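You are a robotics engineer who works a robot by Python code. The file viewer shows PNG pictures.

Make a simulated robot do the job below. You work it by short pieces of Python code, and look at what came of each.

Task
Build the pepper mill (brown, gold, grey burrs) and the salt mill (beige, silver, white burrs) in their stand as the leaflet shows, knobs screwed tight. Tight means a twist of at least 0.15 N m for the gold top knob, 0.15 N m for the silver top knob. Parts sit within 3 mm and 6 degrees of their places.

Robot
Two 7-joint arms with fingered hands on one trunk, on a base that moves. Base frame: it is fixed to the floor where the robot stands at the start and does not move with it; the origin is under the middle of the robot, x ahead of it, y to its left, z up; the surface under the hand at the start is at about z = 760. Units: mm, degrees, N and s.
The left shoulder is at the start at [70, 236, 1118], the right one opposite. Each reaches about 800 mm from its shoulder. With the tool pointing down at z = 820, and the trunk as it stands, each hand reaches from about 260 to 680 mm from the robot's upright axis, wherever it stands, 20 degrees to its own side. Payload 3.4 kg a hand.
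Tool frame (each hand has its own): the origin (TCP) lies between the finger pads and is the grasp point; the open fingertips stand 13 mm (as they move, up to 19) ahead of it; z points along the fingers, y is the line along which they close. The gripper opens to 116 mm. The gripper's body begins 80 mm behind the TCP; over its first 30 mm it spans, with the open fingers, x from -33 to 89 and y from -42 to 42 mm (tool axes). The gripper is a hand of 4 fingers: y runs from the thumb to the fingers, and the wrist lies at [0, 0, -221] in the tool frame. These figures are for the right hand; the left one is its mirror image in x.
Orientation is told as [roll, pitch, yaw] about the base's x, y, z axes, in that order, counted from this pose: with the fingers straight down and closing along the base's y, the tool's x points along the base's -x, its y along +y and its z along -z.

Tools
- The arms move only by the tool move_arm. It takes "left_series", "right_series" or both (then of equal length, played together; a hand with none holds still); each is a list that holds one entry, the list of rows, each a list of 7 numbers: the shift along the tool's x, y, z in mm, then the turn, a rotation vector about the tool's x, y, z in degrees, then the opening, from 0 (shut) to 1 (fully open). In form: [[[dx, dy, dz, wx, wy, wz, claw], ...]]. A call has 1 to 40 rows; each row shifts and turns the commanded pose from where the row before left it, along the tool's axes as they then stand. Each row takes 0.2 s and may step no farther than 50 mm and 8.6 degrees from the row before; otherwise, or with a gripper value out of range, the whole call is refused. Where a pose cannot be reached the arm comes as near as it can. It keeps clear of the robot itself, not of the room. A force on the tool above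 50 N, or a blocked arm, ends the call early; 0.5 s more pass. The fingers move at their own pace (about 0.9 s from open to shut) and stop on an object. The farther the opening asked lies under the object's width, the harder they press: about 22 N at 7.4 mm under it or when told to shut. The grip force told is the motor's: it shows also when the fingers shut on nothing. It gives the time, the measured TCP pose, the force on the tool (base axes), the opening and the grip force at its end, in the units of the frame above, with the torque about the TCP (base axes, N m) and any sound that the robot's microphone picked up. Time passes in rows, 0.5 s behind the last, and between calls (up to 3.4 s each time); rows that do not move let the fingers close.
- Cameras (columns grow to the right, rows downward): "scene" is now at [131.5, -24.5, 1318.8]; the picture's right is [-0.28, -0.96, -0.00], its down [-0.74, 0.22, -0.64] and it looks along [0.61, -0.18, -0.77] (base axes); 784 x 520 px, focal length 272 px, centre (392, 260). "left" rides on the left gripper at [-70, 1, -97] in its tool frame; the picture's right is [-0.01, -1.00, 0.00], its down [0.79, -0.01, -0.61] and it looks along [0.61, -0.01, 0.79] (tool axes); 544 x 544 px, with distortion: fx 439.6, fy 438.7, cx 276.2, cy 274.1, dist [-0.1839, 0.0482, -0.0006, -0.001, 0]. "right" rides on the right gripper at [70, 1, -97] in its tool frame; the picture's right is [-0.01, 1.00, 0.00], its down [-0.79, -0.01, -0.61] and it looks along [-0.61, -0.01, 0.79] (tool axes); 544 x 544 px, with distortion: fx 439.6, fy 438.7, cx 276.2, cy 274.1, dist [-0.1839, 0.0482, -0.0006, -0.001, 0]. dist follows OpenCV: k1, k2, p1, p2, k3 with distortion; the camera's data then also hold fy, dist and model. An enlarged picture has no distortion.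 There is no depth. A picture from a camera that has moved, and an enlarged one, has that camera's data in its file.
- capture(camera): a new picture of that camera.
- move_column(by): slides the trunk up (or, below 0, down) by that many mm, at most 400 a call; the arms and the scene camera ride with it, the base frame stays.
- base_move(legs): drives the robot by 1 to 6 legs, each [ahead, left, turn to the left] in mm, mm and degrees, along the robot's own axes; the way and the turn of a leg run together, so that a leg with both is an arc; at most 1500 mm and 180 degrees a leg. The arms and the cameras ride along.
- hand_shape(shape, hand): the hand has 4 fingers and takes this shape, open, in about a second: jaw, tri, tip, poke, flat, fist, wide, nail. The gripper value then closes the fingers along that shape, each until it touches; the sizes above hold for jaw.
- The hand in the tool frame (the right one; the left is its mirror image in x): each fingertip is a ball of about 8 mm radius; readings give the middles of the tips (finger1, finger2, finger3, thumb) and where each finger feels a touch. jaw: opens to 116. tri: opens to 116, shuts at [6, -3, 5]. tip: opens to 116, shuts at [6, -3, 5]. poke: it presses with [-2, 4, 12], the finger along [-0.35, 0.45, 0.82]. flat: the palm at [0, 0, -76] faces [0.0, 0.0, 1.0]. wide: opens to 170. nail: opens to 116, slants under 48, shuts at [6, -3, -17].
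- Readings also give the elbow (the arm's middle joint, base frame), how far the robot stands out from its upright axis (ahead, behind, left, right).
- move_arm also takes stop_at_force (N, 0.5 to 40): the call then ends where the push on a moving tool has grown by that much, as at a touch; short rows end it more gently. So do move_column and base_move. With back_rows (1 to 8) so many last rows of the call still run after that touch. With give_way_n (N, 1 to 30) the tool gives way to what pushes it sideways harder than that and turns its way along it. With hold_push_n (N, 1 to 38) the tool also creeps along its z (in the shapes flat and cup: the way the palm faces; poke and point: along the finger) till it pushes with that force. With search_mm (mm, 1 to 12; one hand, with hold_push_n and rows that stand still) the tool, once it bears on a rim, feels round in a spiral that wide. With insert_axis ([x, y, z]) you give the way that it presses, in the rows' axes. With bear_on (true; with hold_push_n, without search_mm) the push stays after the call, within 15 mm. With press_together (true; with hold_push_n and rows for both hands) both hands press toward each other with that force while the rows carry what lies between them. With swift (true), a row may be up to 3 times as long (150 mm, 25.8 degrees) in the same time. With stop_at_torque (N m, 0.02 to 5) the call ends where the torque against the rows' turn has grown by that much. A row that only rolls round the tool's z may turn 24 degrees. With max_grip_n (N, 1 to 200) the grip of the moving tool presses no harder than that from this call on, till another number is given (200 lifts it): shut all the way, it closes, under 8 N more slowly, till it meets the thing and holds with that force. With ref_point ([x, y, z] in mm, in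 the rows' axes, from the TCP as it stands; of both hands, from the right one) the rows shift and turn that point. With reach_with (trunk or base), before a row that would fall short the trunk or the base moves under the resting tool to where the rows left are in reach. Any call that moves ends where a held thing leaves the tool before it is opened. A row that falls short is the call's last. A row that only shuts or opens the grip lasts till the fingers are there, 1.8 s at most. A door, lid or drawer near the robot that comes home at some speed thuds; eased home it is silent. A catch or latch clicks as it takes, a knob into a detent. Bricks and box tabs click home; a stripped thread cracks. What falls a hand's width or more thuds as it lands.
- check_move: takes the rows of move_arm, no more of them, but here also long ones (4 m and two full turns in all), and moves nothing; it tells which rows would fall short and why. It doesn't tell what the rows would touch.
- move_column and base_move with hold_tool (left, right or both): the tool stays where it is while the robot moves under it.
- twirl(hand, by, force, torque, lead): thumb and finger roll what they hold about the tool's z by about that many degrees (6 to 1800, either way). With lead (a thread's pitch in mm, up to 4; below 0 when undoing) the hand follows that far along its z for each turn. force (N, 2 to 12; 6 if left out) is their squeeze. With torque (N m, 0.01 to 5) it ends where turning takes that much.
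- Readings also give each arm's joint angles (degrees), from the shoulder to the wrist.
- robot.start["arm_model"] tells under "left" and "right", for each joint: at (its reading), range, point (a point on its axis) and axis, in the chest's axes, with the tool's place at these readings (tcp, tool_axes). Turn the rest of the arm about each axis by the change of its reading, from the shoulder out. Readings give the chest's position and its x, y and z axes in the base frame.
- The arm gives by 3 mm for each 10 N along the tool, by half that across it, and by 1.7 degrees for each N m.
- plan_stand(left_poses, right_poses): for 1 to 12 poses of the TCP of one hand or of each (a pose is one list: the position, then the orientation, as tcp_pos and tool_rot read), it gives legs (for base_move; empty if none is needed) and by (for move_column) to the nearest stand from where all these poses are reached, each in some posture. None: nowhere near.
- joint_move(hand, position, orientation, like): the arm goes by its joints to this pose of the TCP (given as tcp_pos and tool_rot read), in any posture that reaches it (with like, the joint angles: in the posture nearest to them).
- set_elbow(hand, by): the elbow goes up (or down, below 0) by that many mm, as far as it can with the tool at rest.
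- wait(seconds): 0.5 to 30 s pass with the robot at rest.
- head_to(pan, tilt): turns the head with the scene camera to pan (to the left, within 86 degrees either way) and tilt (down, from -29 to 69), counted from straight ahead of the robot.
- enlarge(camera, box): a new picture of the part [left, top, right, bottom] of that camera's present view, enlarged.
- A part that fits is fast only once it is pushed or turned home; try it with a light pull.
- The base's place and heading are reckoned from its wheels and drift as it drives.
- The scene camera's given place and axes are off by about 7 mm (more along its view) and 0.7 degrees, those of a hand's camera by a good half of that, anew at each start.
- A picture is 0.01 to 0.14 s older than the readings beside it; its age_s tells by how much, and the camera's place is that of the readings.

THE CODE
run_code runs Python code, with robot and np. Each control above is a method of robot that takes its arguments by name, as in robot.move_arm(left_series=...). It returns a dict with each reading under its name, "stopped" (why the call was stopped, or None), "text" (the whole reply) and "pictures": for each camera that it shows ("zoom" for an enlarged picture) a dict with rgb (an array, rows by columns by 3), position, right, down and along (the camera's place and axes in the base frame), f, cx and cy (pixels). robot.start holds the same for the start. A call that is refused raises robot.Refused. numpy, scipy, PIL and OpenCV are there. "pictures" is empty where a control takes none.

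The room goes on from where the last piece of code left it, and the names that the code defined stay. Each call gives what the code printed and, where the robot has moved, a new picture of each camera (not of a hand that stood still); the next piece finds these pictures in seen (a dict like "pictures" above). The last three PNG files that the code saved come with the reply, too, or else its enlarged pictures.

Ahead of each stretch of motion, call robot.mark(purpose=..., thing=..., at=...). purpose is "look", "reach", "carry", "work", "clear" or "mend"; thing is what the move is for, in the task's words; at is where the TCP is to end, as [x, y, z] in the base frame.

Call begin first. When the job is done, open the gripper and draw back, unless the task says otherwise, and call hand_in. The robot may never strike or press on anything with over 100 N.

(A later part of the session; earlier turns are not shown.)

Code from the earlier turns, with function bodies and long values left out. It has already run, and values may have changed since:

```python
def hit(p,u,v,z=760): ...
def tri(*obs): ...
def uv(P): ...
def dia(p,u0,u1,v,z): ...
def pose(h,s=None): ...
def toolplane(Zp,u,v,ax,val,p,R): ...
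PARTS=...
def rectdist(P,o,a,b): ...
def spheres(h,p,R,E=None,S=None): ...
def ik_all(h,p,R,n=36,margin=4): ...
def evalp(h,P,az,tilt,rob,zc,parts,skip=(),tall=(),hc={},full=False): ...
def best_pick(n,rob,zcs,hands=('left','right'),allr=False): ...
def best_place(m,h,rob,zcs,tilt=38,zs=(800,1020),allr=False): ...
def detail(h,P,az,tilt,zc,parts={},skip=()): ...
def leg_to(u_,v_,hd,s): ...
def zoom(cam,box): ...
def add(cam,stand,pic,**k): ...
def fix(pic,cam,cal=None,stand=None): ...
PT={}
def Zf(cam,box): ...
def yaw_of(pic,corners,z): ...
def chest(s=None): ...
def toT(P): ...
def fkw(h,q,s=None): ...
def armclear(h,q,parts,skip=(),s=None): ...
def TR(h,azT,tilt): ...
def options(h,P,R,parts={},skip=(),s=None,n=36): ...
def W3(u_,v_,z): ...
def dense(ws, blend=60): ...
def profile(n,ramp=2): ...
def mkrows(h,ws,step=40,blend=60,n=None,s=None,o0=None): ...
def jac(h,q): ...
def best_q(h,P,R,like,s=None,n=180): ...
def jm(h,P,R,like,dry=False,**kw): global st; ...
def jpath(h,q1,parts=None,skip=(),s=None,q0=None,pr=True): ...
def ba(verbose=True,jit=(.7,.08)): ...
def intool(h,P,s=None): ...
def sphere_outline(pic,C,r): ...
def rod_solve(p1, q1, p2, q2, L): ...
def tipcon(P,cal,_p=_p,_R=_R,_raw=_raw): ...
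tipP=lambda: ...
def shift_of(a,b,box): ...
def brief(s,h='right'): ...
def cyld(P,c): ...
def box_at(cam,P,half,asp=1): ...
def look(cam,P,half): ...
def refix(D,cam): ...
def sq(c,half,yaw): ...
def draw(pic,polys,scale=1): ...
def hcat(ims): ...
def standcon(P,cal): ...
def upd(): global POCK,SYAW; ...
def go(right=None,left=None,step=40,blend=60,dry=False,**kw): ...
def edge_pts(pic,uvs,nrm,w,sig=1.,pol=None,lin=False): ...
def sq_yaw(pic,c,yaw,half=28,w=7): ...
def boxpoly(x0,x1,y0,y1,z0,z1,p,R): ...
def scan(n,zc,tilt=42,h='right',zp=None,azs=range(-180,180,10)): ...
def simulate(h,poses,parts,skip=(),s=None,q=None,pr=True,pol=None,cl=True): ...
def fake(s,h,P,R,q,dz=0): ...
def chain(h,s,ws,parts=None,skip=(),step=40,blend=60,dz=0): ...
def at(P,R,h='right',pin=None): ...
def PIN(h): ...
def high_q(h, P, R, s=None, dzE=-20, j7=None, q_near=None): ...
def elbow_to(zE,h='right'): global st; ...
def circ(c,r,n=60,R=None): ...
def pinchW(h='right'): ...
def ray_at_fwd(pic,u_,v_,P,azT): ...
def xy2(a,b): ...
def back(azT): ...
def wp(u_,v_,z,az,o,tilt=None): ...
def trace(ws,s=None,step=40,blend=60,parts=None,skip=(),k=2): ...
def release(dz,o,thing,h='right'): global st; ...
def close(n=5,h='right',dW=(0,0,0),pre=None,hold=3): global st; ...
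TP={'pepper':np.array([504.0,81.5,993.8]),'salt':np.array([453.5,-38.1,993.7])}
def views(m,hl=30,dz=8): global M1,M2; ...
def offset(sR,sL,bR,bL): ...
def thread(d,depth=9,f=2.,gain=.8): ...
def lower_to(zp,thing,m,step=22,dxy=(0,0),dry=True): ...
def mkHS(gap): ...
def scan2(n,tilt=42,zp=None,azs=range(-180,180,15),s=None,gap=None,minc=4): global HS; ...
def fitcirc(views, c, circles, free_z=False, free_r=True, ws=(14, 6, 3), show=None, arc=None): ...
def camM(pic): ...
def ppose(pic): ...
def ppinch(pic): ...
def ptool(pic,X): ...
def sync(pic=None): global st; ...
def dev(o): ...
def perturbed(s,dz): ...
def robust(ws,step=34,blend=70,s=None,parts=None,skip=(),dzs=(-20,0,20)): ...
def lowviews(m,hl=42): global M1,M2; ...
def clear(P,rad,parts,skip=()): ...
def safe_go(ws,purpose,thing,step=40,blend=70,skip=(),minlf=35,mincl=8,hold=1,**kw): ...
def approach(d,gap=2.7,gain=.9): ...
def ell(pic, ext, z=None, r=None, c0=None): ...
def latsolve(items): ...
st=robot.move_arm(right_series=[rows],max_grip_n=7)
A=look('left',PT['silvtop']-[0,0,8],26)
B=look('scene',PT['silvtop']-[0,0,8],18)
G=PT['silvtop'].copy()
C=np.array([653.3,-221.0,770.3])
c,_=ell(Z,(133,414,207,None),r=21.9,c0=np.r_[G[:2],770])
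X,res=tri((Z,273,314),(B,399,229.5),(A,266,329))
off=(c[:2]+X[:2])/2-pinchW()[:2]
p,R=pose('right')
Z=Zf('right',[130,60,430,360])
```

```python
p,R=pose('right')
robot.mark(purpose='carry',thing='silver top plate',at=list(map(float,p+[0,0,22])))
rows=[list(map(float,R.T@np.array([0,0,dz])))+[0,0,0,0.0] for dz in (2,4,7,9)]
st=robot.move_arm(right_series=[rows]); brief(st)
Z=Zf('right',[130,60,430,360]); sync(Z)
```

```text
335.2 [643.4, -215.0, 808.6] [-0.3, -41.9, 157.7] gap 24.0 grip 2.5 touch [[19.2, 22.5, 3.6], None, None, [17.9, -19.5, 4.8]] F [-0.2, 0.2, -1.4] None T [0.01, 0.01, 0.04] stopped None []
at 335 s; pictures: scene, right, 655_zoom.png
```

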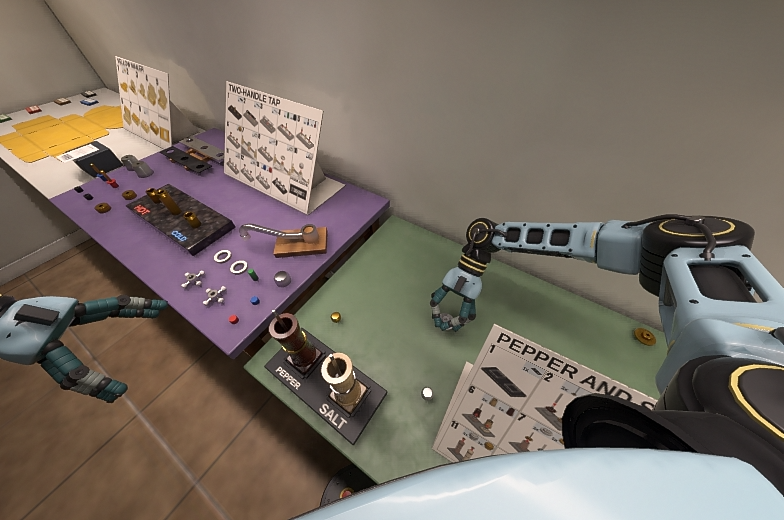

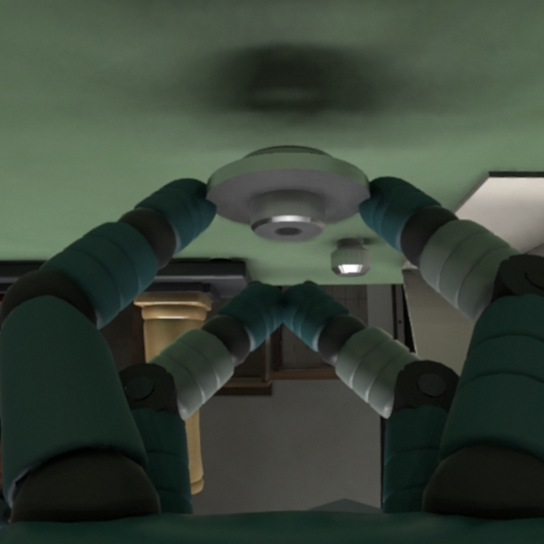

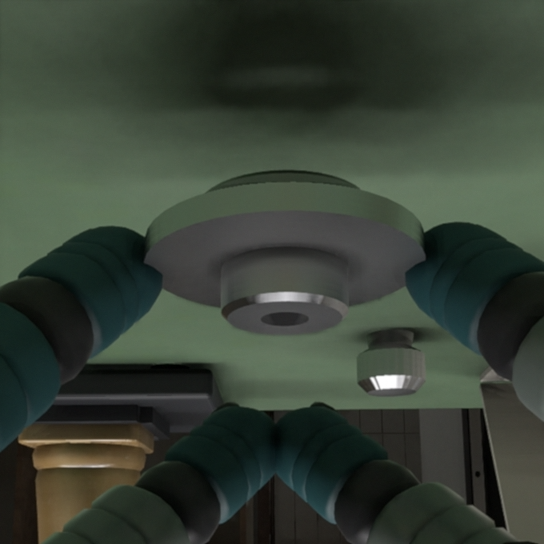

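```python
Z0=Zf('right',[200,120,380,300])
st=robot.wait(seconds=1.5); brief(st)
Z1=Zf('right',[200,120,380,300])
import cv2
def shift(a,b,box):
    x0,y0,x1,y1=box
    ga=cv2.cvtColor(a['rgb'],cv2.COLOR_RGB2GRAY).astype(np.float32); gb=cv2.cvtColor(b['rgb'],cv2.COLOR_RGB2GRAY).astype(np.float32)
    t=ga[y0:y1,x0:x1]; r=cv2.matchTemplate(gb,t,cv2.TM_CCOEFF_NORMED); _,m,_,l=cv2.minMaxLoc(r)
    x,y=l; dx=(r[y,x-1]-r[y,x+1])/(2*(r[y,x-1]-2*r[y,x]+r[y,x+1])); dy=(r[y-1,x]-r[y+1,x])/(2*(r[y-1,x]-2*r[y,x]+r[y+1,x]))
    return round(x+dx-x0,2),round(y+dy-y0,2),round(m,3)
print(shift(Z0,Z1,(150,230,380,370)))
```

```text
336.7 [643.0, -214.9, 808.5] [-0.4, -41.9, 157.8] gap 24.0 grip 2.9 touch [[18.7, 22.4, 4.0], None, None, [17.7, -20.4, 5.5]] F [-0.7, 0.4, -0.9] [-0.04, -0.18, -0.37] T [-0.01, 0.0, 0.0] stopped None []
(np.float32(-0.01), np.float32(-0.0), 0.999)
at 337 s; pictures: scene, 657_zoom.png, 659_zoom.png
```

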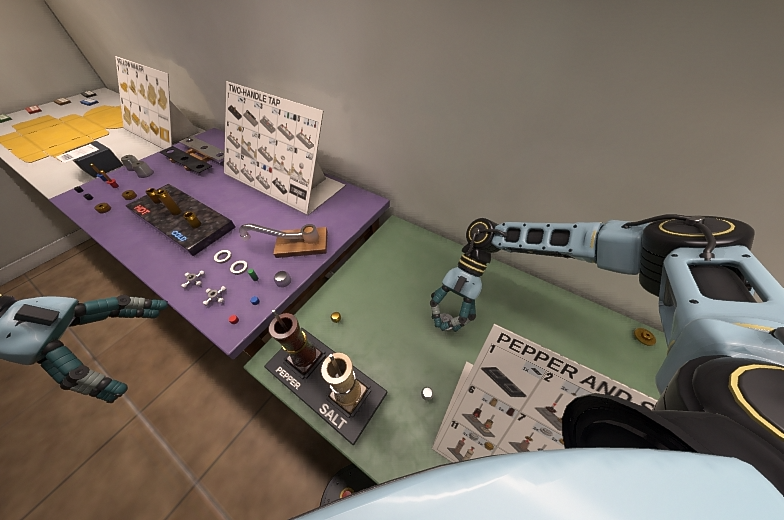

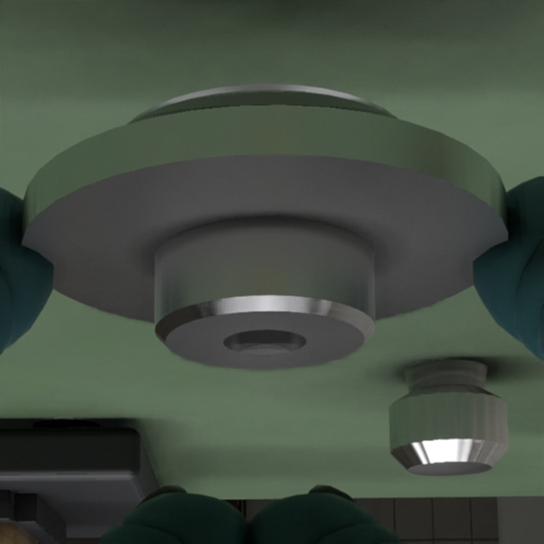

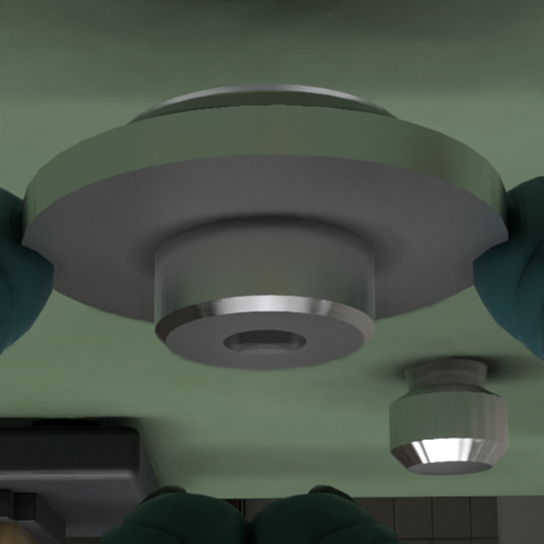

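```python
PARTS.pop('silvtop',None)
P0=pinchW(); u0,v0,_=uv(P0); ut,vt,_=uv(TP['salt'])
ws=[wp(u0-15,v0+25,880,180,0,42),wp(250,-270,990,185,0,42),wp(160,-246,1020,188,0,42),wp(ut,vt,1014.5,188,0,42)]
safe_go(ws,'carry','silver top plate',step=27,blend=70); brief(st)
M1=Zf('right',[165,40,405,280]); sync(M1); M2=look('left',TP['salt']+[0,0,12],36); print(pinchW(),TP['salt'])
```

```text
right 18 rows; min clear 37 saltshaft row 16 leaflet 78 maxerr 0.1 end q [ 92.  34. -93. 114. -50.  68.  22.] elbow [ 392. -483. 1206.] min mg 30
right tcp [ 442.3  -36.4 1030.6] err [-0.39  0.8  -0.21] [-0.25  0.26 -0.03] gap 24.4 grip 2.5 F [-0.5, 0.2, -0.5] 
   q [92.0, 34.4, -92.3, 114.2, -50.8, 68.5, 22.8] elbow [655.7, -367.3, 1201.7] tips [[19.3, 29.2, 5.6], [-18.4, 6.0, 4.1], [-19.0, -6.1, 3.5], [17.9, -26.1, 5.4]]
stopped None ["right joints allow a turn about the tool's z of: [200.0, -210.0]"] chest [207.8, -194.3, 1197.1]
341.7 [442.3, -36.4, 1030.6] [0.4, -42.2, 167.4] gap 24.4 grip 2.5 touch [[18.9, 22.1, 3.5], None, None, [18.3, -20.8, 4.6]] F [-0.5, 0.2, -0.5] None T [0.04, 0.01, -0.01] stopped None []
[ 454.16  -39.36 1014.84] [454.2 -39.3 993.3]
at 342 s; pictures: scene, right, 663_zoom.png, 665_zoom.png
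```

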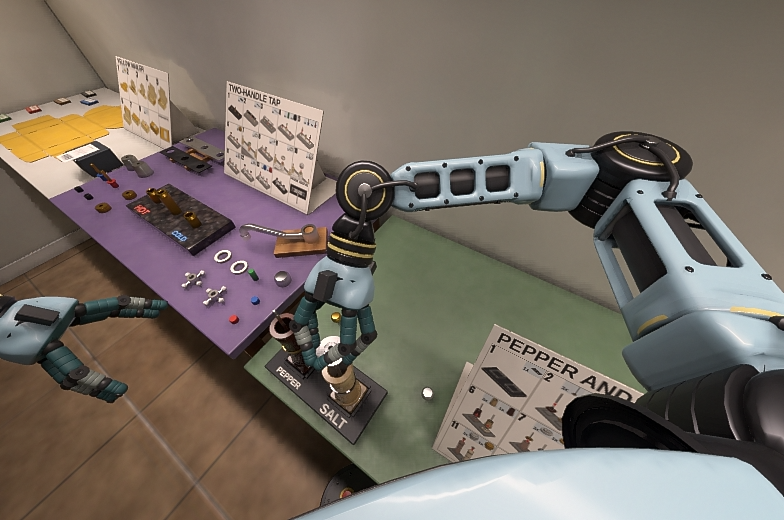

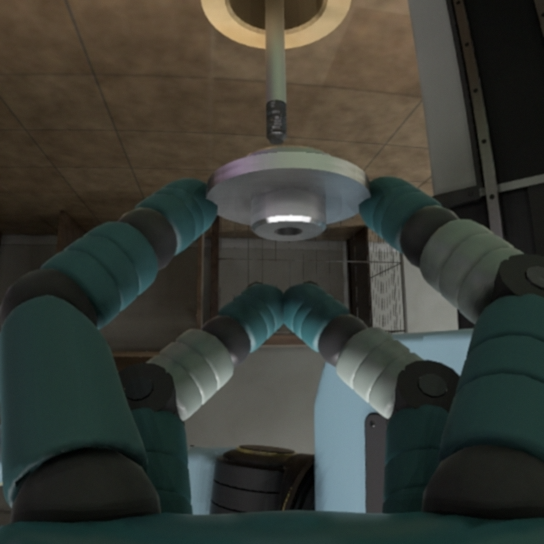

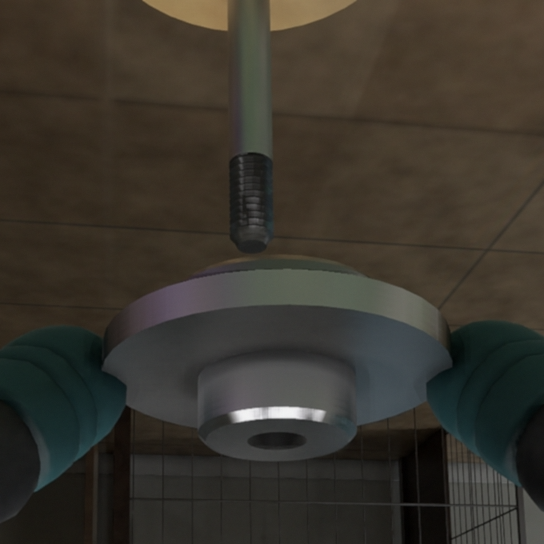

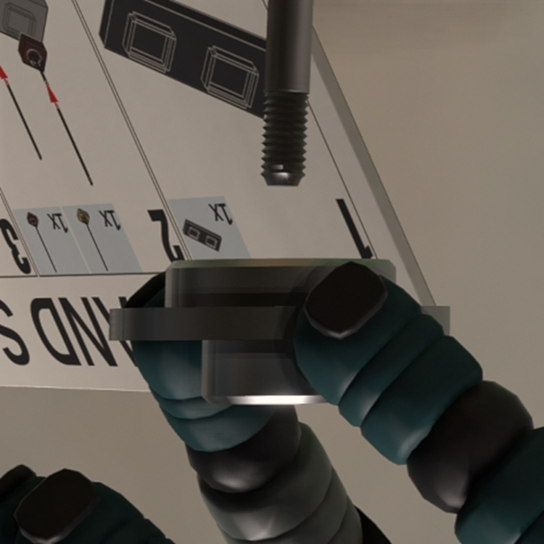

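```python
Pm=TP['salt']
d2=latsolve([(M1,(252,244),Pm,(277,312),Pm),(M2,(283,185),Pm,(280.5,260),Pm)]); print(d2)
approach(np.r_[d2,-9.5])
M1=Zf('right',[165,40,405,280]); sync(M1); M2=look('left',TP['salt']+[0,0,12],36); print(pinchW())
```

```text
n [-0.2  -0.98] e -3.13
n [0.98 0.19] e -0.14
[-0.79  3.36]
right tcp [ 442.6  -35.2 1023.7] err [ 0.58 -1.02 -0.69] [ 0.01 -0.02 -0.17] gap 24.4 grip 2.9 F [0.3, -0.4, 0.5] 
   q [91.4, 33.8, -92.9, 113.6, -51.4, 68.0, 22.5] elbow [655.8, -365.0, 1201.3] tips [[19.3, 29.2, 5.6], [-18.4, 6.0, 4.1], [-19.0, -6.1, 3.5], [17.9, -26.1, 5.4]]
stopped None ["right joints allow a turn about the tool's z of: [200.0, -200.0]"] chest [207.9, -194.4, 1197.1]
[ 453.71  -36.46 1007.09]
at 343 s; pictures: scene, right, 668_zoom.png, 670_zoom.png
```

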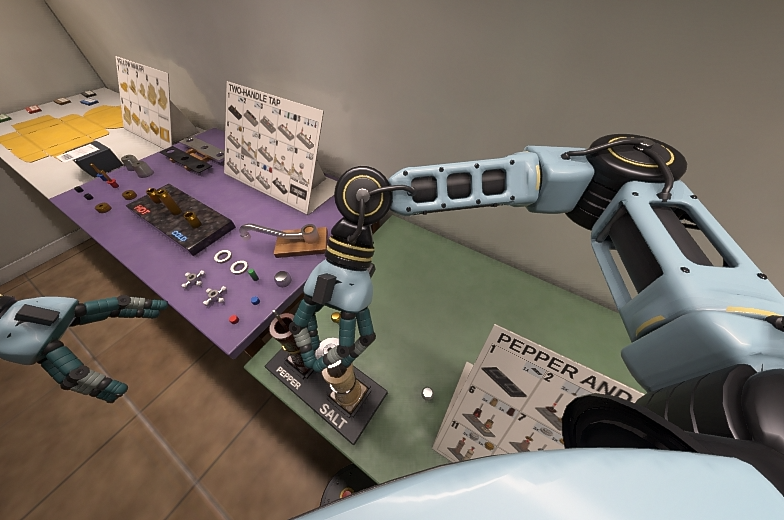

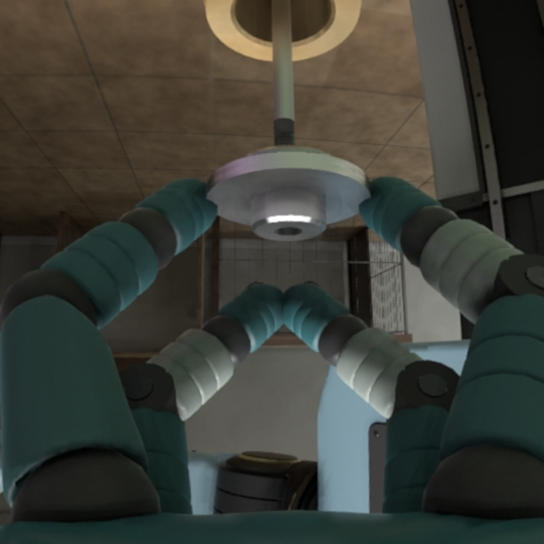

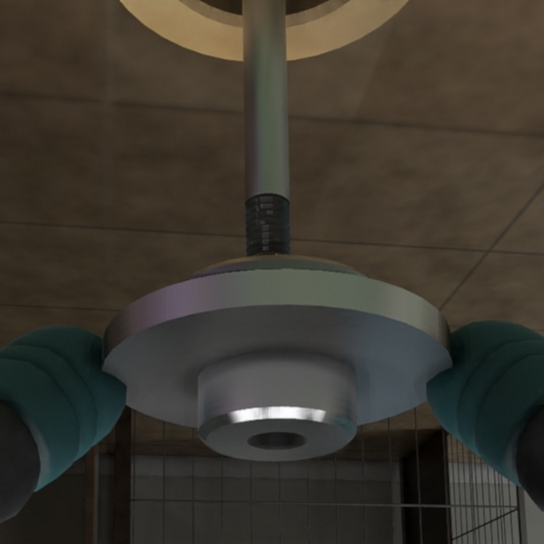

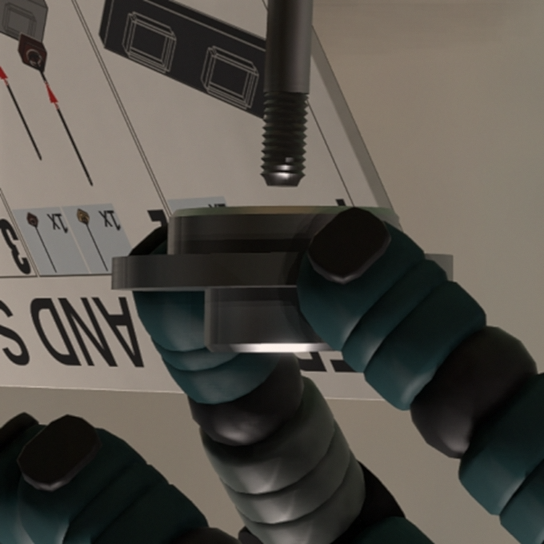

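```python
d2=latsolve([(M1,(268.5,250),Pm,(277,312),Pm),(M2,(283,185),Pm,(283.5,210),Pm)]); print(d2)
thread(np.r_[d2,-2.9],depth=20,f=1.5)
M1=Zf('right',[165,40,405,280]); sync(M1); M2=look('left',TP['salt']+[0,0,-5],36); print(pinchW())
```

```text
n [-0.18 -0.98] e -0.96
n [0.98 0.19] e -0.22
[-0.43  1.05]
right tcp [ 443.1  -33.8 1001.9] err [ 1.12 -0.38  1.33] [ 0.03 -0.16  0.05] gap 24.4 grip 3.0 F [-0.4, 0.6, 0.5] 
   q [89.1, 33.4, -94.7, 113.1, -53.8, 66.3, 21.1] elbow [651.6, -362.9, 1190.8] tips [[19.3, 29.2, 5.6], [-18.4, 6.0, 4.1], [-19.0, -6.1, 3.5], [17.9, -26.1, 5.4]]
stopped None ["right joints allow a turn about the tool's z of: [200.0, -200.0]"] chest [207.8, -194.3, 1197.1]
345.1 [443.1, -33.8, 1001.9] [0.4, -42.2, 167.4] gap 24.4 grip 3.0 touch [[19.2, 22.0, 3.9], None, None, [18.1, -19.5, 5.1]] F [-0.4, 0.6, 0.5] None T [-0.02, -0.01, 0.02] stopped None []
[452.52 -36.28 986.18]
at 345 s; pictures: scene, right, 673_zoom.png, 675_zoom.png
```

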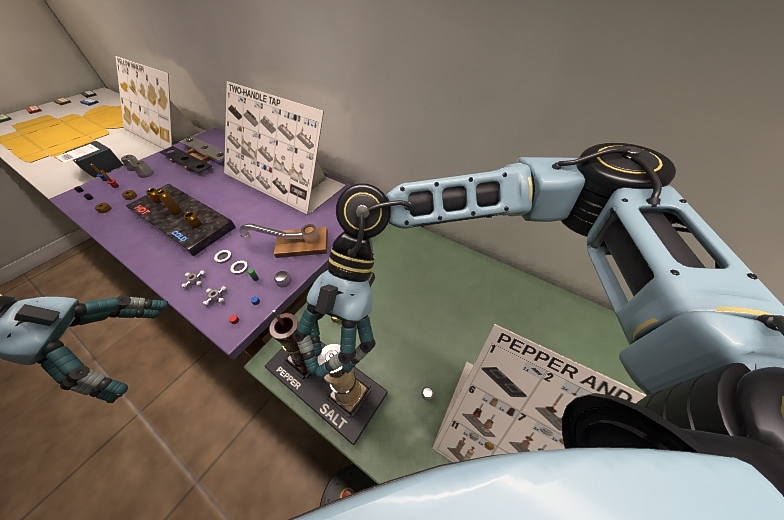

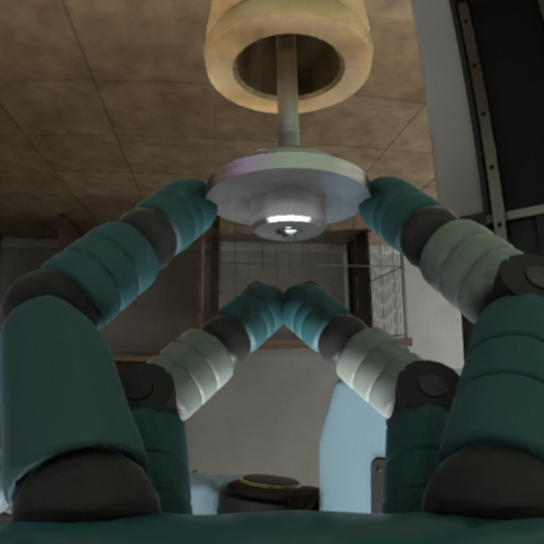

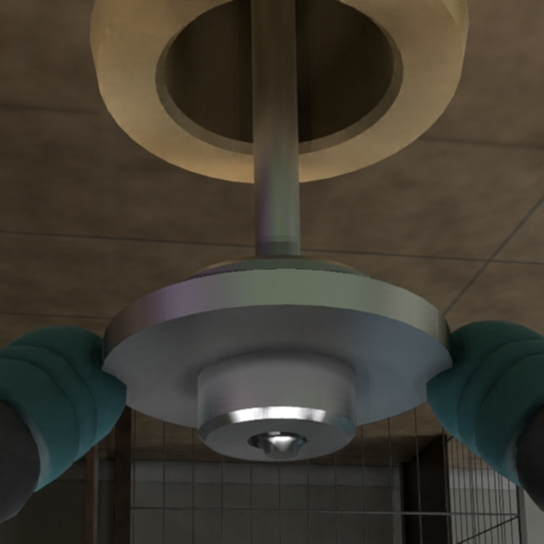

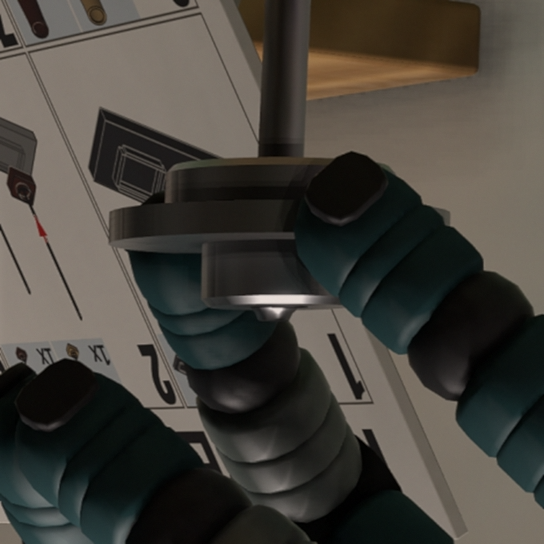

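```python
p,R=pose('right'); z0=pinchW()[2]
robot.mark(purpose='carry',thing='silver top plate',at=list(map(float,p+[0,0,948.7-z0])))
go(right=[(p+[0,0,957-z0],R,0),(p+[0,0,948.7-z0],R,0)],step=5,blend=0.5,stop_at_force=1.6); brief(st)
M1=Zf('right',[165,40,405,280]); sync(M1); M2=look('left',np.r_[TP['salt'][:2],945],40); print(pinchW())
```

```text
right tcp [442.2 -32.9 965.7] err [1.1  1.2  0.64] [ 0.14 -0.18 -0.17] gap 24.4 grip 3.2 F [0.4, -1.0, 0.6] 
   q [85.5, 32.8, -97.4, 111.8, -57.3, 64.0, 18.8] elbow [652.3, -361.2, 1175.5] tips [[19.3, 29.2, 5.6], [-18.4, 6.0, 4.1], [-19.0, -6.1, 3.5], [17.9, -26.1, 5.4]]
stopped stopped in row 11 (right hand): the force on the tool changed by as much as was asked; the commanded pose now lies on the row's line, as far along as the tool got ["right joints allow a turn about the tool's z of: [200.0, -200.0]", "stopped in row 11 (right hand): the force on the tool changed by as much as was asked; the commanded pose now lies on the row's line, as far along as the tool got"] chest [207.9, -194.3, 1197.1]
348.0 [442.2, -32.9, 965.7] [0.3, -42.1, 167.4] gap 24.4 grip 3.2 touch [[19.8, 22.6, 6.5], None, None, [17.9, -20.4, 5.3]] F [0.4, -1.0, 0.6] None T [-0.01, 0.02, 0.0] stopped stopped in row 11 (right hand): the force on the tool changed by as much as was asked; the commanded pose now lies on the row's line, as far along as the tool got ["stopped in row 11 (right hand): the force on the tool changed by as much as was asked; the commanded pose now lies on the row's line, as far along as the tool got"]
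[452.49 -36.81 948.32]
at 348 s; pictures: scene, right, 678_zoom.png, 680_zoom.png
```

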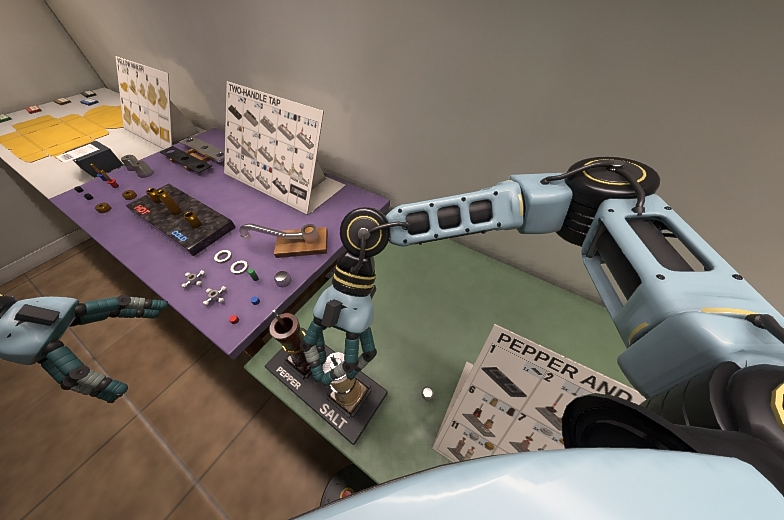

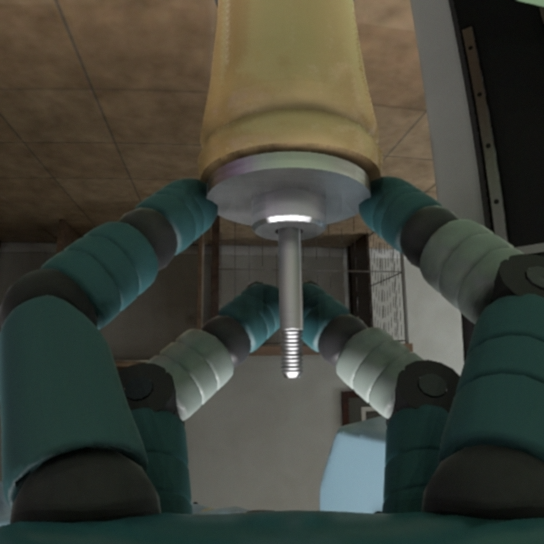

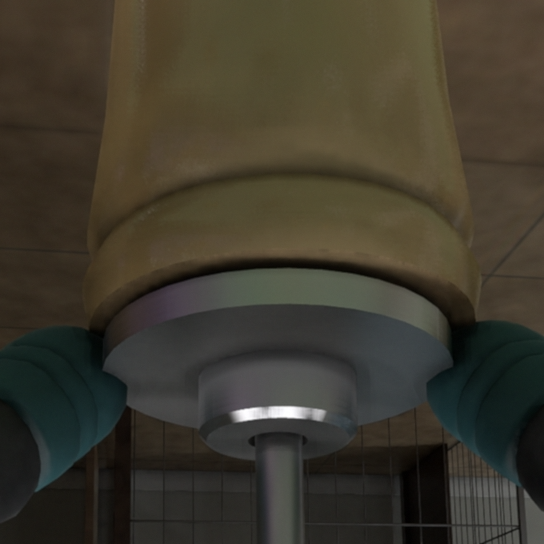

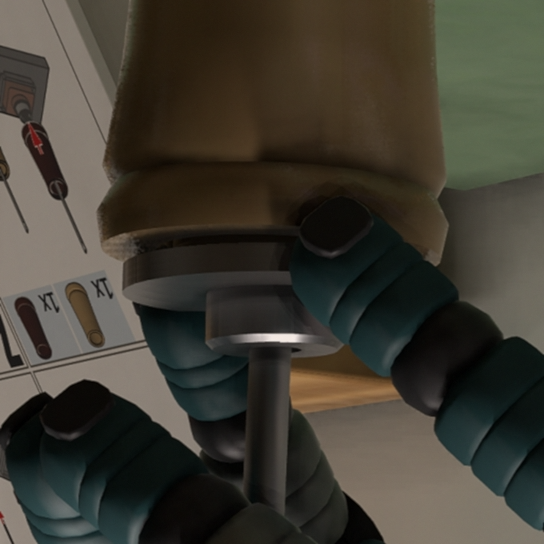

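```python
release(0,.5,'silver top plate')
M1=Zf('right',[165,40,405,280]); sync(M1); M2=look('left',np.r_[TP['salt'][:2],945],40)
PARTS['saltbody']=(89.5,-246,25,186)
for tl_ in (20,30,42):
    print('tilt',tl_); scan2('goldtop',tl_,9.5,range(240,345,10),gap=56,minc=0)
```

```text
349.4 [442.0, -32.9, 965.6] [0.3, -42.3, 167.3] gap 58.2 grip 0.1 touch None F [-0.9, 0.3, -0.2] [0.06, 0.07, 0.42] T [0.02, -0.01, -0.01] stopped None []
tilt 20
goldtop 240 hand 6 wall  | [  39   88  -85   58  -80   65 -132] Ez1168 leaf99 mg40 | [ 39  88 -85  58 100 -65  48] Ez1168 leaf99 mg50
goldtop 260 hand 14 wall  | [ -14   93  -37   66  -83   56 -143] Ez1188 leaf111 mg29 | [-14  93 -37  66  97 -56  37] Ez1188 leaf111 mg52
goldtop 270 hand 15 wall  | [  19   94  -69   70  -88   53 -149] Ez1192 leaf114 mg23 | [-21  97 -35  70  99 -49  31] Ez1203 leaf121 mg45
goldtop 280 hand 12 wall  | [  35   95  -85   74  -92   50 -155] Ez1196 leaf117 mg17 | [-27 101 -36  74 101 -42  24] Ez1218 leaf128 mg39
goldtop 290 hand 11 wall  | [   6   98  -63   77  -90   42 -161] Ez1212 leaf126 mg11 | [-32 105 -37  77 104 -34  17] Ez1230 leaf134 mg34
goldtop 300 hand 11 wall  | [-58 121 -35  79 -30  14 163] Ez1244 leaf137 mg8 | [-26 105 -43  79 100 -29  11] Ez1234 leaf136 mg40
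goldtop 310 hand 13 wall  | [-56 121 -37  81 -23  10 146] Ez1247 leaf138 mg10 | [-21 105 -48  81  97 -25   4] Ez1238 leaf138 mg42
goldtop 320 hand 17 wall  | [-48 116 -40  82 -41   8 149] Ez1251 leaf140 mg18 | [-30 109 -46  82 104 -16  -7] Ez1247 leaf140 mg36
goldtop 330 hand 22 wall  | [-38 112 -45  83 -54   8 146] Ez1251 leaf141 mg26 | [-27 109 -50  83 108 -12 -21] Ez1248 leaf141 mg38
goldtop 340 hand 25 wall  | [-25 109 -53  83 -58   8 135] Ez1249 leaf141 mg37 | [-25 109 -53  83 122  -8 -45] Ez1249 leaf141 mg38
tilt 30
goldtop 250 hand 2 wall  | [  47   84  -91   58  -93   71 -132] Ez1157 leaf92 mg40 | [ 47  84 -91  58  87 -71  48] Ez1157 leaf92 mg44
goldtop 260 hand 13 wall  | [  24   87  -67   65 -100   69 -135] Ez1163 leaf95 mg37 | [ 24  87 -67  65  80 -69  45] Ez1163 leaf95 mg46
goldtop 280 hand 14 wall  | [ -25   96  -29   77 -101   54 -141] Ez1199 leaf119 mg31 | [-25  96 -29  77  79 -54  39] Ez1199 leaf119 mg41
goldtop 290 hand 14 wall  | [ -24  100  -36   81 -104   45 -142] Ez1217 leaf128 mg30 | [-24 100 -36  81  76 -45  38] Ez1217 leaf128 mg42
goldtop 300 hand 16 wall  | [ -28  105  -39   85 -107   36 -142] Ez1232 leaf135 mg30 | [-28 105 -39  85  73 -36  38] Ez1232 leaf135 mg38
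goldtop 310 hand 19 wall  | [ -33  109  -40   88 -115   27 -139] Ez1245 leaf139 mg33 | [-19 105 -48  88  64 -32  36] Ez1237 leaf136 mg42
goldtop 320 hand 23 wall  | [ -27  109  -47   90 -127   23 -137] Ez1249 leaf136 mg35 | [-27 109 -47  90  53 -23  43] Ez1249 leaf136 mg38
goldtop 330 hand 23 beigehead2  | [  -7  106  -63   91 -137   21 -144] Ez1245 leaf123 mg27 | [-23 109 -53  91  38 -18  48] Ez1251 leaf130 mg38
goldtop 340 hand 26 beigehead2  | [  18  105  -84   91 -143   18 -154] Ez1238 leaf110 mg18 | [-33 112 -51  91   0 -13  82] Ez1256 leaf132 mg33
tilt 42
goldtop 260 hand 11 wall  | [  63   78 -112   60 -102   75 -129] Ez1151 leaf90 mg35 | [  63   78 -112   60   78  -75   51] Ez1151 leaf90 mg35
goldtop 270 hand 15 wall  | [  62   83 -110   69 -111   72 -130] Ez1160 leaf95 mg37 | [  62   83 -110   69   69  -72   50] Ez1160 leaf95 mg37
goldtop 280 hand 16 wall  | [  53   87 -101   77 -119   69 -132] Ez1168 leaf99 mg40 | [  53   87 -101   77   61  -69   48] Ez1168 leaf99 mg46
goldtop 300 hand 22 wall  | [ -29   99  -32   89 -129   54 -128] Ez1208 leaf122 mg35 | [-29  99 -32  89  51 -54  52] Ez1208 leaf122 mg37
goldtop 310 hand 26 beigehead2  | [ -30  103  -37   93 -137   46 -123] Ez1225 leaf120 mg27 | [-30 103 -37  93  43 -46  57] Ez1225 leaf120 mg36
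goldtop 320 hand 20 beigehead2  | [ -19  103  -51   96 -150   41 -121] Ez1230 leaf110 mg14 | [-35 107 -40  96  30 -39  66] Ez1237 leaf117 mg31
goldtop 330 hand 18 beigehead2  | [-28 107 -49  97  15 -36  70] Ez1241 leaf109 mg38
goldtop 340 hand 20 beigehead2  | [-37 110 -48  98  -5 -33  87] Ez1246 leaf105 mg29
at 349 s; pictures: scene, right, 683_zoom.png, 685_zoom.png
```

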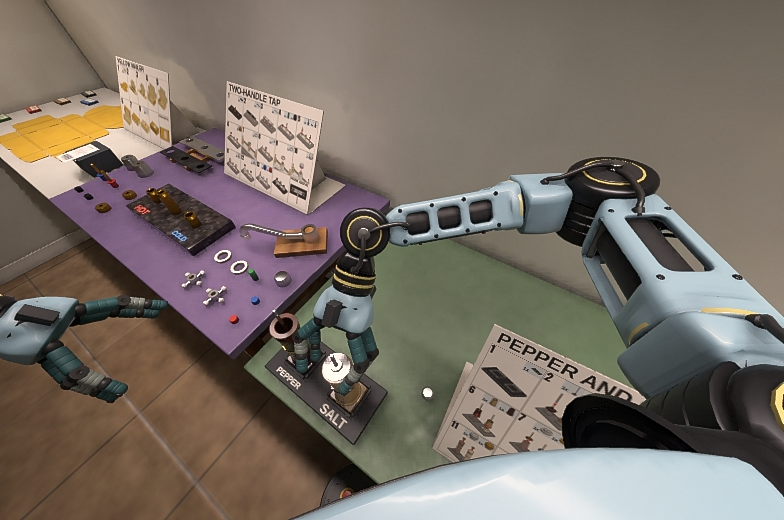

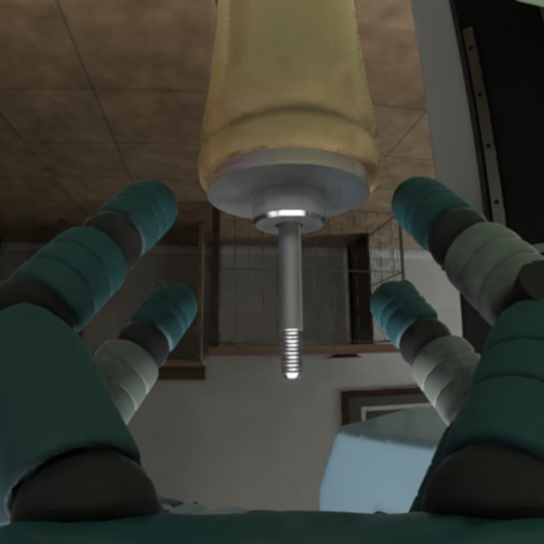

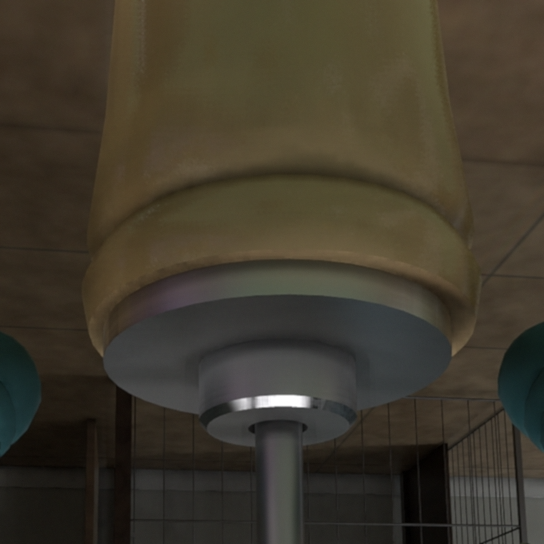

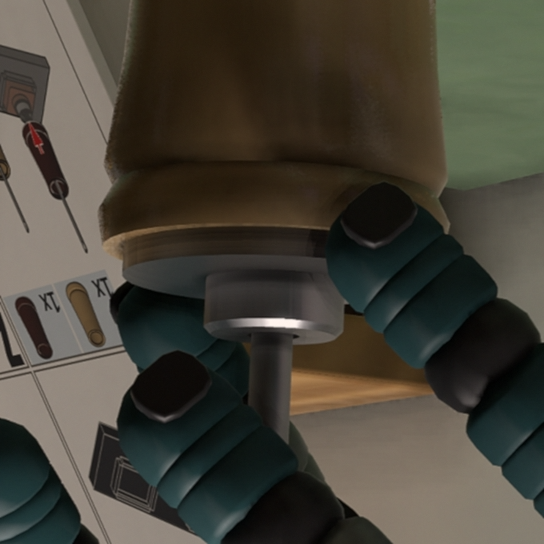

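```python
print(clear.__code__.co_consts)
P0=pinchW(); Pb=P0+back(188)*60+[0,0,15]; ub,vb,_=uv(Pb)
G=PT['goldtop'].copy(); ug,vg,_=uv(G); ut,vt,_=uv(TP['pepper'])
def minfo(ws,s=None,**k): return chain('right',s or st,ws,**k)
for azE in (285,295):
  tl=42
  ws=[wp(ub,vb,Pb[2],188,.5),wp(310,-270,915,190,.5,36),wp(400,-450,880,212,.5,31),wp(480,-630,855,255,.5,35),wp(ug-15,vg+20,825,azE,.5,tl),wp(ug,vg,786,azE,.5,tl)]
  print(azE); r=chain('right',st,ws,skip=('saltshaft',)); trace(ws,skip=('saltshaft',),k=3)
  r2=chain('right',r,[wp(ug,vg,769.5,azE,.45,tl)],skip=('goldtop',))
  wsb=[wp(ug-2,vg,790,azE,0,tl),wp(ug-40,vg+60,815,azE-12,0,tl),wp(480,-600,820,250,0,38),wp(420,-450,835,205,0,36),wp(320,-260,940,178,0,40),wp(180,-140,1020,170,0,tl),wp(ut,vt,1014,170,0,tl)]
  r3=chain('right',r2,wsb,skip=('goldtop',),step=30,blend=70); trace(wsb,s=r2,skip=('goldtop',),step=30,blend=70,k=3)
```

```text
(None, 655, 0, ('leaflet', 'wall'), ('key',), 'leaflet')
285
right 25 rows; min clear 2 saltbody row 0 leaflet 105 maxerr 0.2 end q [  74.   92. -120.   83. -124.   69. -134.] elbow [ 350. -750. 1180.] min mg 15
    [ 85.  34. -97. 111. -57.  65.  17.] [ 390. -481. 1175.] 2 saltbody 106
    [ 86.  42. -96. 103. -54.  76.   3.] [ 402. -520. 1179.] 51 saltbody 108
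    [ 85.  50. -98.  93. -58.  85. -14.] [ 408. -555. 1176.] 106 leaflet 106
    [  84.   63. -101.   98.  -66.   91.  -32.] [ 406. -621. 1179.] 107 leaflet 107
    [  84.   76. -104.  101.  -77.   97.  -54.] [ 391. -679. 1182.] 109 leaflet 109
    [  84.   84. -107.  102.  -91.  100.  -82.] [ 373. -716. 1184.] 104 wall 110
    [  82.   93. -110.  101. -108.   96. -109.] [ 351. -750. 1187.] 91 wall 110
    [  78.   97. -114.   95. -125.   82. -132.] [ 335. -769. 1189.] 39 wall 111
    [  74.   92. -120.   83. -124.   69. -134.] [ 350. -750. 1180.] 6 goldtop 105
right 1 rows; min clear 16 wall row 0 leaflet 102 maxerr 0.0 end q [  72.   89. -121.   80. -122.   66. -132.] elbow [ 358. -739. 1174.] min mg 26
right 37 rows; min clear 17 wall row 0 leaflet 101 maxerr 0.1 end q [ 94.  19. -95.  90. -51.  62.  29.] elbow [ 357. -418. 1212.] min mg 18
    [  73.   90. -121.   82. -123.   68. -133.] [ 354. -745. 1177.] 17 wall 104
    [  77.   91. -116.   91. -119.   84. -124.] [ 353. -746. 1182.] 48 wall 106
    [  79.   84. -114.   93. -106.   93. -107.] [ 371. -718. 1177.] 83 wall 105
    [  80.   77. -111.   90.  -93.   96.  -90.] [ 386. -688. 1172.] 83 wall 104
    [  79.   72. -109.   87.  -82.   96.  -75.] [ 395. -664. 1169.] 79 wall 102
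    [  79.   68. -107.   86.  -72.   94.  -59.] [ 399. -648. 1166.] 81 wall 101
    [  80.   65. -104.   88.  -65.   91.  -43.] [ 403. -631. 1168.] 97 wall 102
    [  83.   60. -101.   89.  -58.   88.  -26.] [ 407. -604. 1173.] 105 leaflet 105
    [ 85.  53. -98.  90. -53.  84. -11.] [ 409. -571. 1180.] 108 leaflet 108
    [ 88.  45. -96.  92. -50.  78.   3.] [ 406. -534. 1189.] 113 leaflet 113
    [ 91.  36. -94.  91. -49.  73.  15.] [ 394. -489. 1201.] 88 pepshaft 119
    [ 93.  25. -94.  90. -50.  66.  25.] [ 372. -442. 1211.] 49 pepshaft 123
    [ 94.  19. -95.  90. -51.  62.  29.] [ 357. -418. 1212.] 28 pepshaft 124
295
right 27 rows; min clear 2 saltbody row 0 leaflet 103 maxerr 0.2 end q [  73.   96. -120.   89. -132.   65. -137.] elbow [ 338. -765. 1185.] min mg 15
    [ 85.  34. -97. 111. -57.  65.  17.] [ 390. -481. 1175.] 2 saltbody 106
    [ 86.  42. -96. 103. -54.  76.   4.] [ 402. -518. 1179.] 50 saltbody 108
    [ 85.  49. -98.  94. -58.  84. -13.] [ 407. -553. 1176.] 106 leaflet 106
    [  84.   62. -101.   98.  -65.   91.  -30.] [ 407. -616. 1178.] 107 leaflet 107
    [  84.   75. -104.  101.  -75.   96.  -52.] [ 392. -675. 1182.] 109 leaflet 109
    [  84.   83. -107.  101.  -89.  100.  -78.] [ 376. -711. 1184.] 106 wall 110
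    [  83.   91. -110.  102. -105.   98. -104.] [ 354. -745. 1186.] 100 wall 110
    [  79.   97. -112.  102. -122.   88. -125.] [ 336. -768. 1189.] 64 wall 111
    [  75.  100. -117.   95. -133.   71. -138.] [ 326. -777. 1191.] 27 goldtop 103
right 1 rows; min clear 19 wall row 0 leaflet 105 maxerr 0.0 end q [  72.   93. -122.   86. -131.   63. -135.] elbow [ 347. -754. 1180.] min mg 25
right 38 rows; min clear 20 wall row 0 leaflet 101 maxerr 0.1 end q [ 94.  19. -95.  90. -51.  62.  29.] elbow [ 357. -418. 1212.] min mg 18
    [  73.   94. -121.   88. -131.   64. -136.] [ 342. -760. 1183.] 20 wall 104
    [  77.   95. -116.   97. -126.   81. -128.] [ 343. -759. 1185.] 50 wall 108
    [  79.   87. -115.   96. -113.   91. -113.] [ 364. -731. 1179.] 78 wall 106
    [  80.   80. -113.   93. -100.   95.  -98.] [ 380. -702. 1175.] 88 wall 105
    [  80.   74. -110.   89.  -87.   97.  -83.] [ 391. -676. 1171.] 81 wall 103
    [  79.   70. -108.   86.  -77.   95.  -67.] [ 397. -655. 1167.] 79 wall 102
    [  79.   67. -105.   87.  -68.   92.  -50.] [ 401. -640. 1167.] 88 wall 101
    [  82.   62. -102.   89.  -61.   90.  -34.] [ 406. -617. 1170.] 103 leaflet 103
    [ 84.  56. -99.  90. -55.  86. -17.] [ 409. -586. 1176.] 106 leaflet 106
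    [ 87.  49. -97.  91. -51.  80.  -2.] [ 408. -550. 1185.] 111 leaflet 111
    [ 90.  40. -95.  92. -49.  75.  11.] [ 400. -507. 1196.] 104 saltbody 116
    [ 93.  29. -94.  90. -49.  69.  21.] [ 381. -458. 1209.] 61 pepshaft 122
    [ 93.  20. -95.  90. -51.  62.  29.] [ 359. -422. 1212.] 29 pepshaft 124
at 349 s; pictures: none, as the robot has not moved
```

```python
azE,tl=290,42
ws=[wp(ub,vb,Pb[2],188,.54),wp(310,-270,915,190,.52,36),wp(400,-450,880,212,.5,31),wp(480,-630,855,256,.5,35),wp(ug-15,vg+20,825,azE,.5,tl),wp(ug,vg,787,azE,.5,tl)]
safe_go(ws,'reach','gold top plate',skip=('saltshaft',),mincl=1); brief(st)
Z=Zf('right',[130,30,430,330]); sync(Z); print(pinchW(), uv(pinchW()))
B=look('scene',G-[0,0,8],24)
```

```text
right 26 rows; min clear 2 saltbody row 0 leaflet 106 maxerr 0.2 end q [  74.   94. -120.   86. -128.   68. -136.] elbow [ 344. -758. 1183.] min mg 15
right tcp [ 728.4 -713.6  802.4] err [ 2.33  0.49 -0.91] [ 0.2  -0.3  -0.03] gap 57.5 grip 0.1 F [-0.1, -0.2, 0.7] 
   q [67.5, 94.5, -113.0, 87.4, -127.7, 67.9, -135.3] elbow [513.7, -609.2, 1181.4] tips [[18.8, 36.3, 4.7], [-18.8, 37.6, 5.3], [-19.3, -37.3, 5.3], [17.6, -36.8, 5.0]]
stopped None ["right joints allow a turn about the tool's z of: [310.0, -30.0]"] chest [207.3, -196.4, 1193.5]
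355.9 [728.4, -713.6, 802.4] [0.4, -41.8, -90.6] gap 57.5 grip 0.1 touch None F [-0.1, -0.2, 0.7] None T [-0.02, 0.03, -0.02] stopped None []
[ 725.86 -701.91  785.31] [ 574.92 -773.49  785.31]
at 356 s; pictures: scene, right, 689_zoom.png, 691_zoom.png
```

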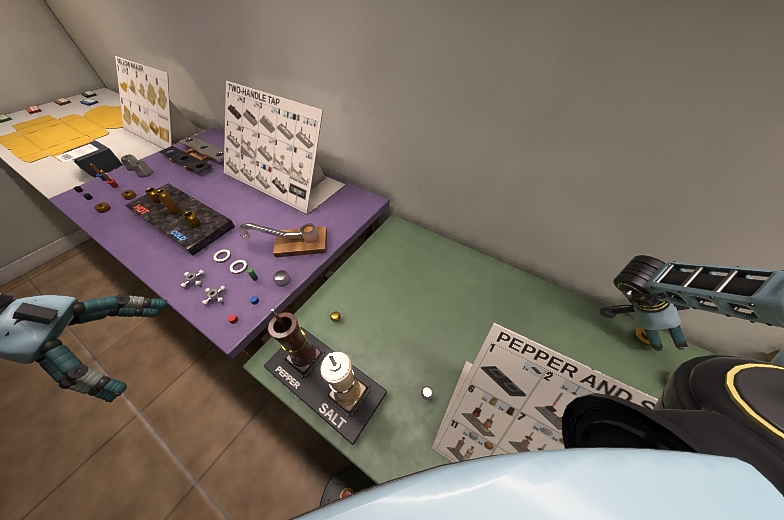

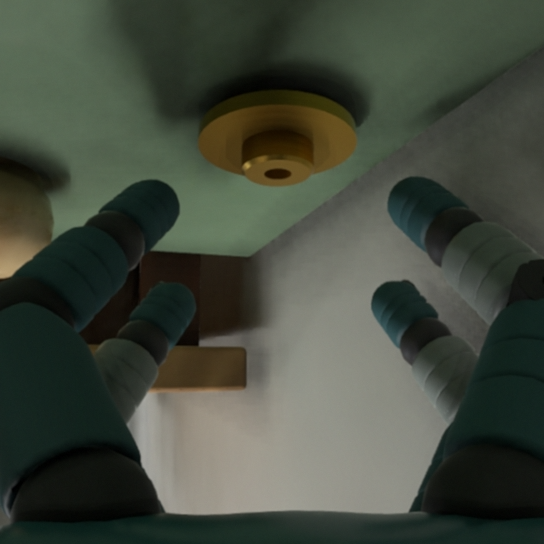

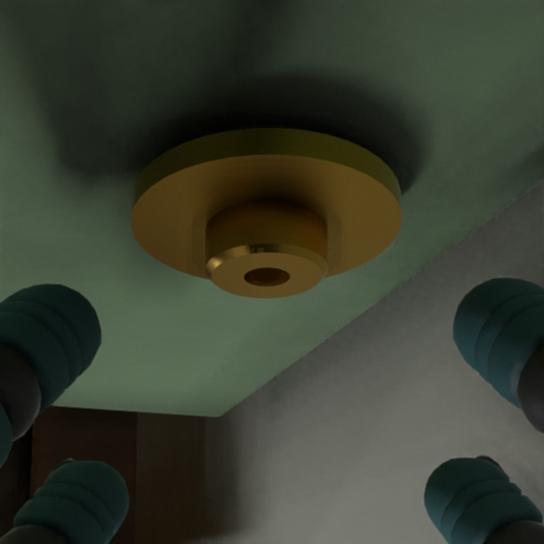

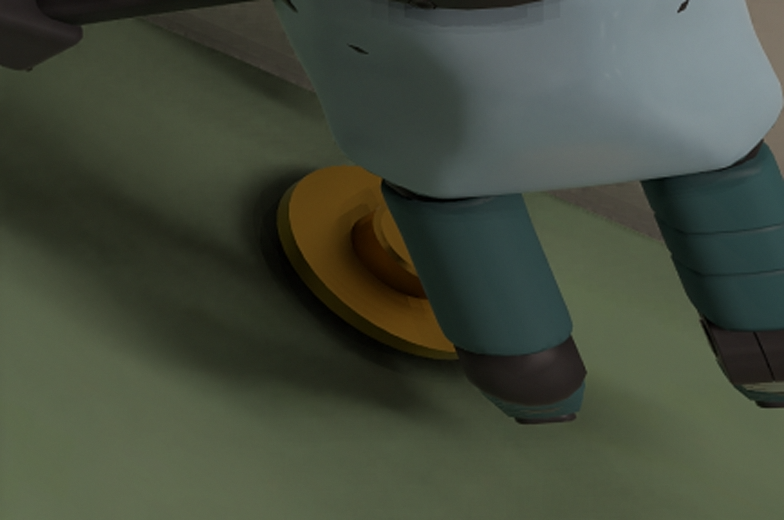

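```python
c,_=ell(Z,(132,403,153,None),r=21.8,c0=np.r_[G[:2],770]); print(G, hit(Z,267,276,777.4))
C=np.r_[c[:2],c[2]]; R=TR('right',azE,tl)
robot.mark(purpose='reach',thing='gold top plate',at=list(map(float,at(C,R))))
go(right=[(at(C+[0,0,6],R),R,.48),(at(C+[0,0,2.4],R),R,.45)],step=5,blend=2,stop_at_force=2.0); brief(st)
Z=Zf('right',[130,60,430,360]); sync(Z); print(pinchW()-C)
```

```text
centre [ 724.8 -700.7  767.9] uv [ 573.5 -772.7  767.9] r 21.8 res [-0. -0. -0.]
[ 725.73 -702.4   777.51] [ 724.64 -697.38  777.4 ]
right tcp [ 726.6 -712.4  788.3] err [1.44 0.01 1.66] [0.1  0.3  0.13] gap 52.6 grip 0.0 F [-0.4, -0.2, 0.8] 
   q [66.0, 91.7, -114.2, 84.9, -126.8, 66.3, -134.1] elbow [528.9, -603.7, 1173.7] tips [[19.5, 34.1, 4.1], [-18.9, 33.6, 5.3], [-19.5, -34.4, 5.2], [17.9, -34.9, 5.4]]
stopped None ["right joints allow a turn about the tool's z of: [300.0, -30.0]"] chest [207.3, -196.4, 1193.5]
357.8 [726.6, -712.4, 788.3] [-0.4, -41.9, -89.9] gap 52.6 grip 0.0 touch None F [-0.4, -0.2, 0.8] None T [-0.02, -0.01, 0.05] stopped None []
[-0.16  0.51  3.28]
at 358 s; pictures: scene, right, 694_zoom.png
```

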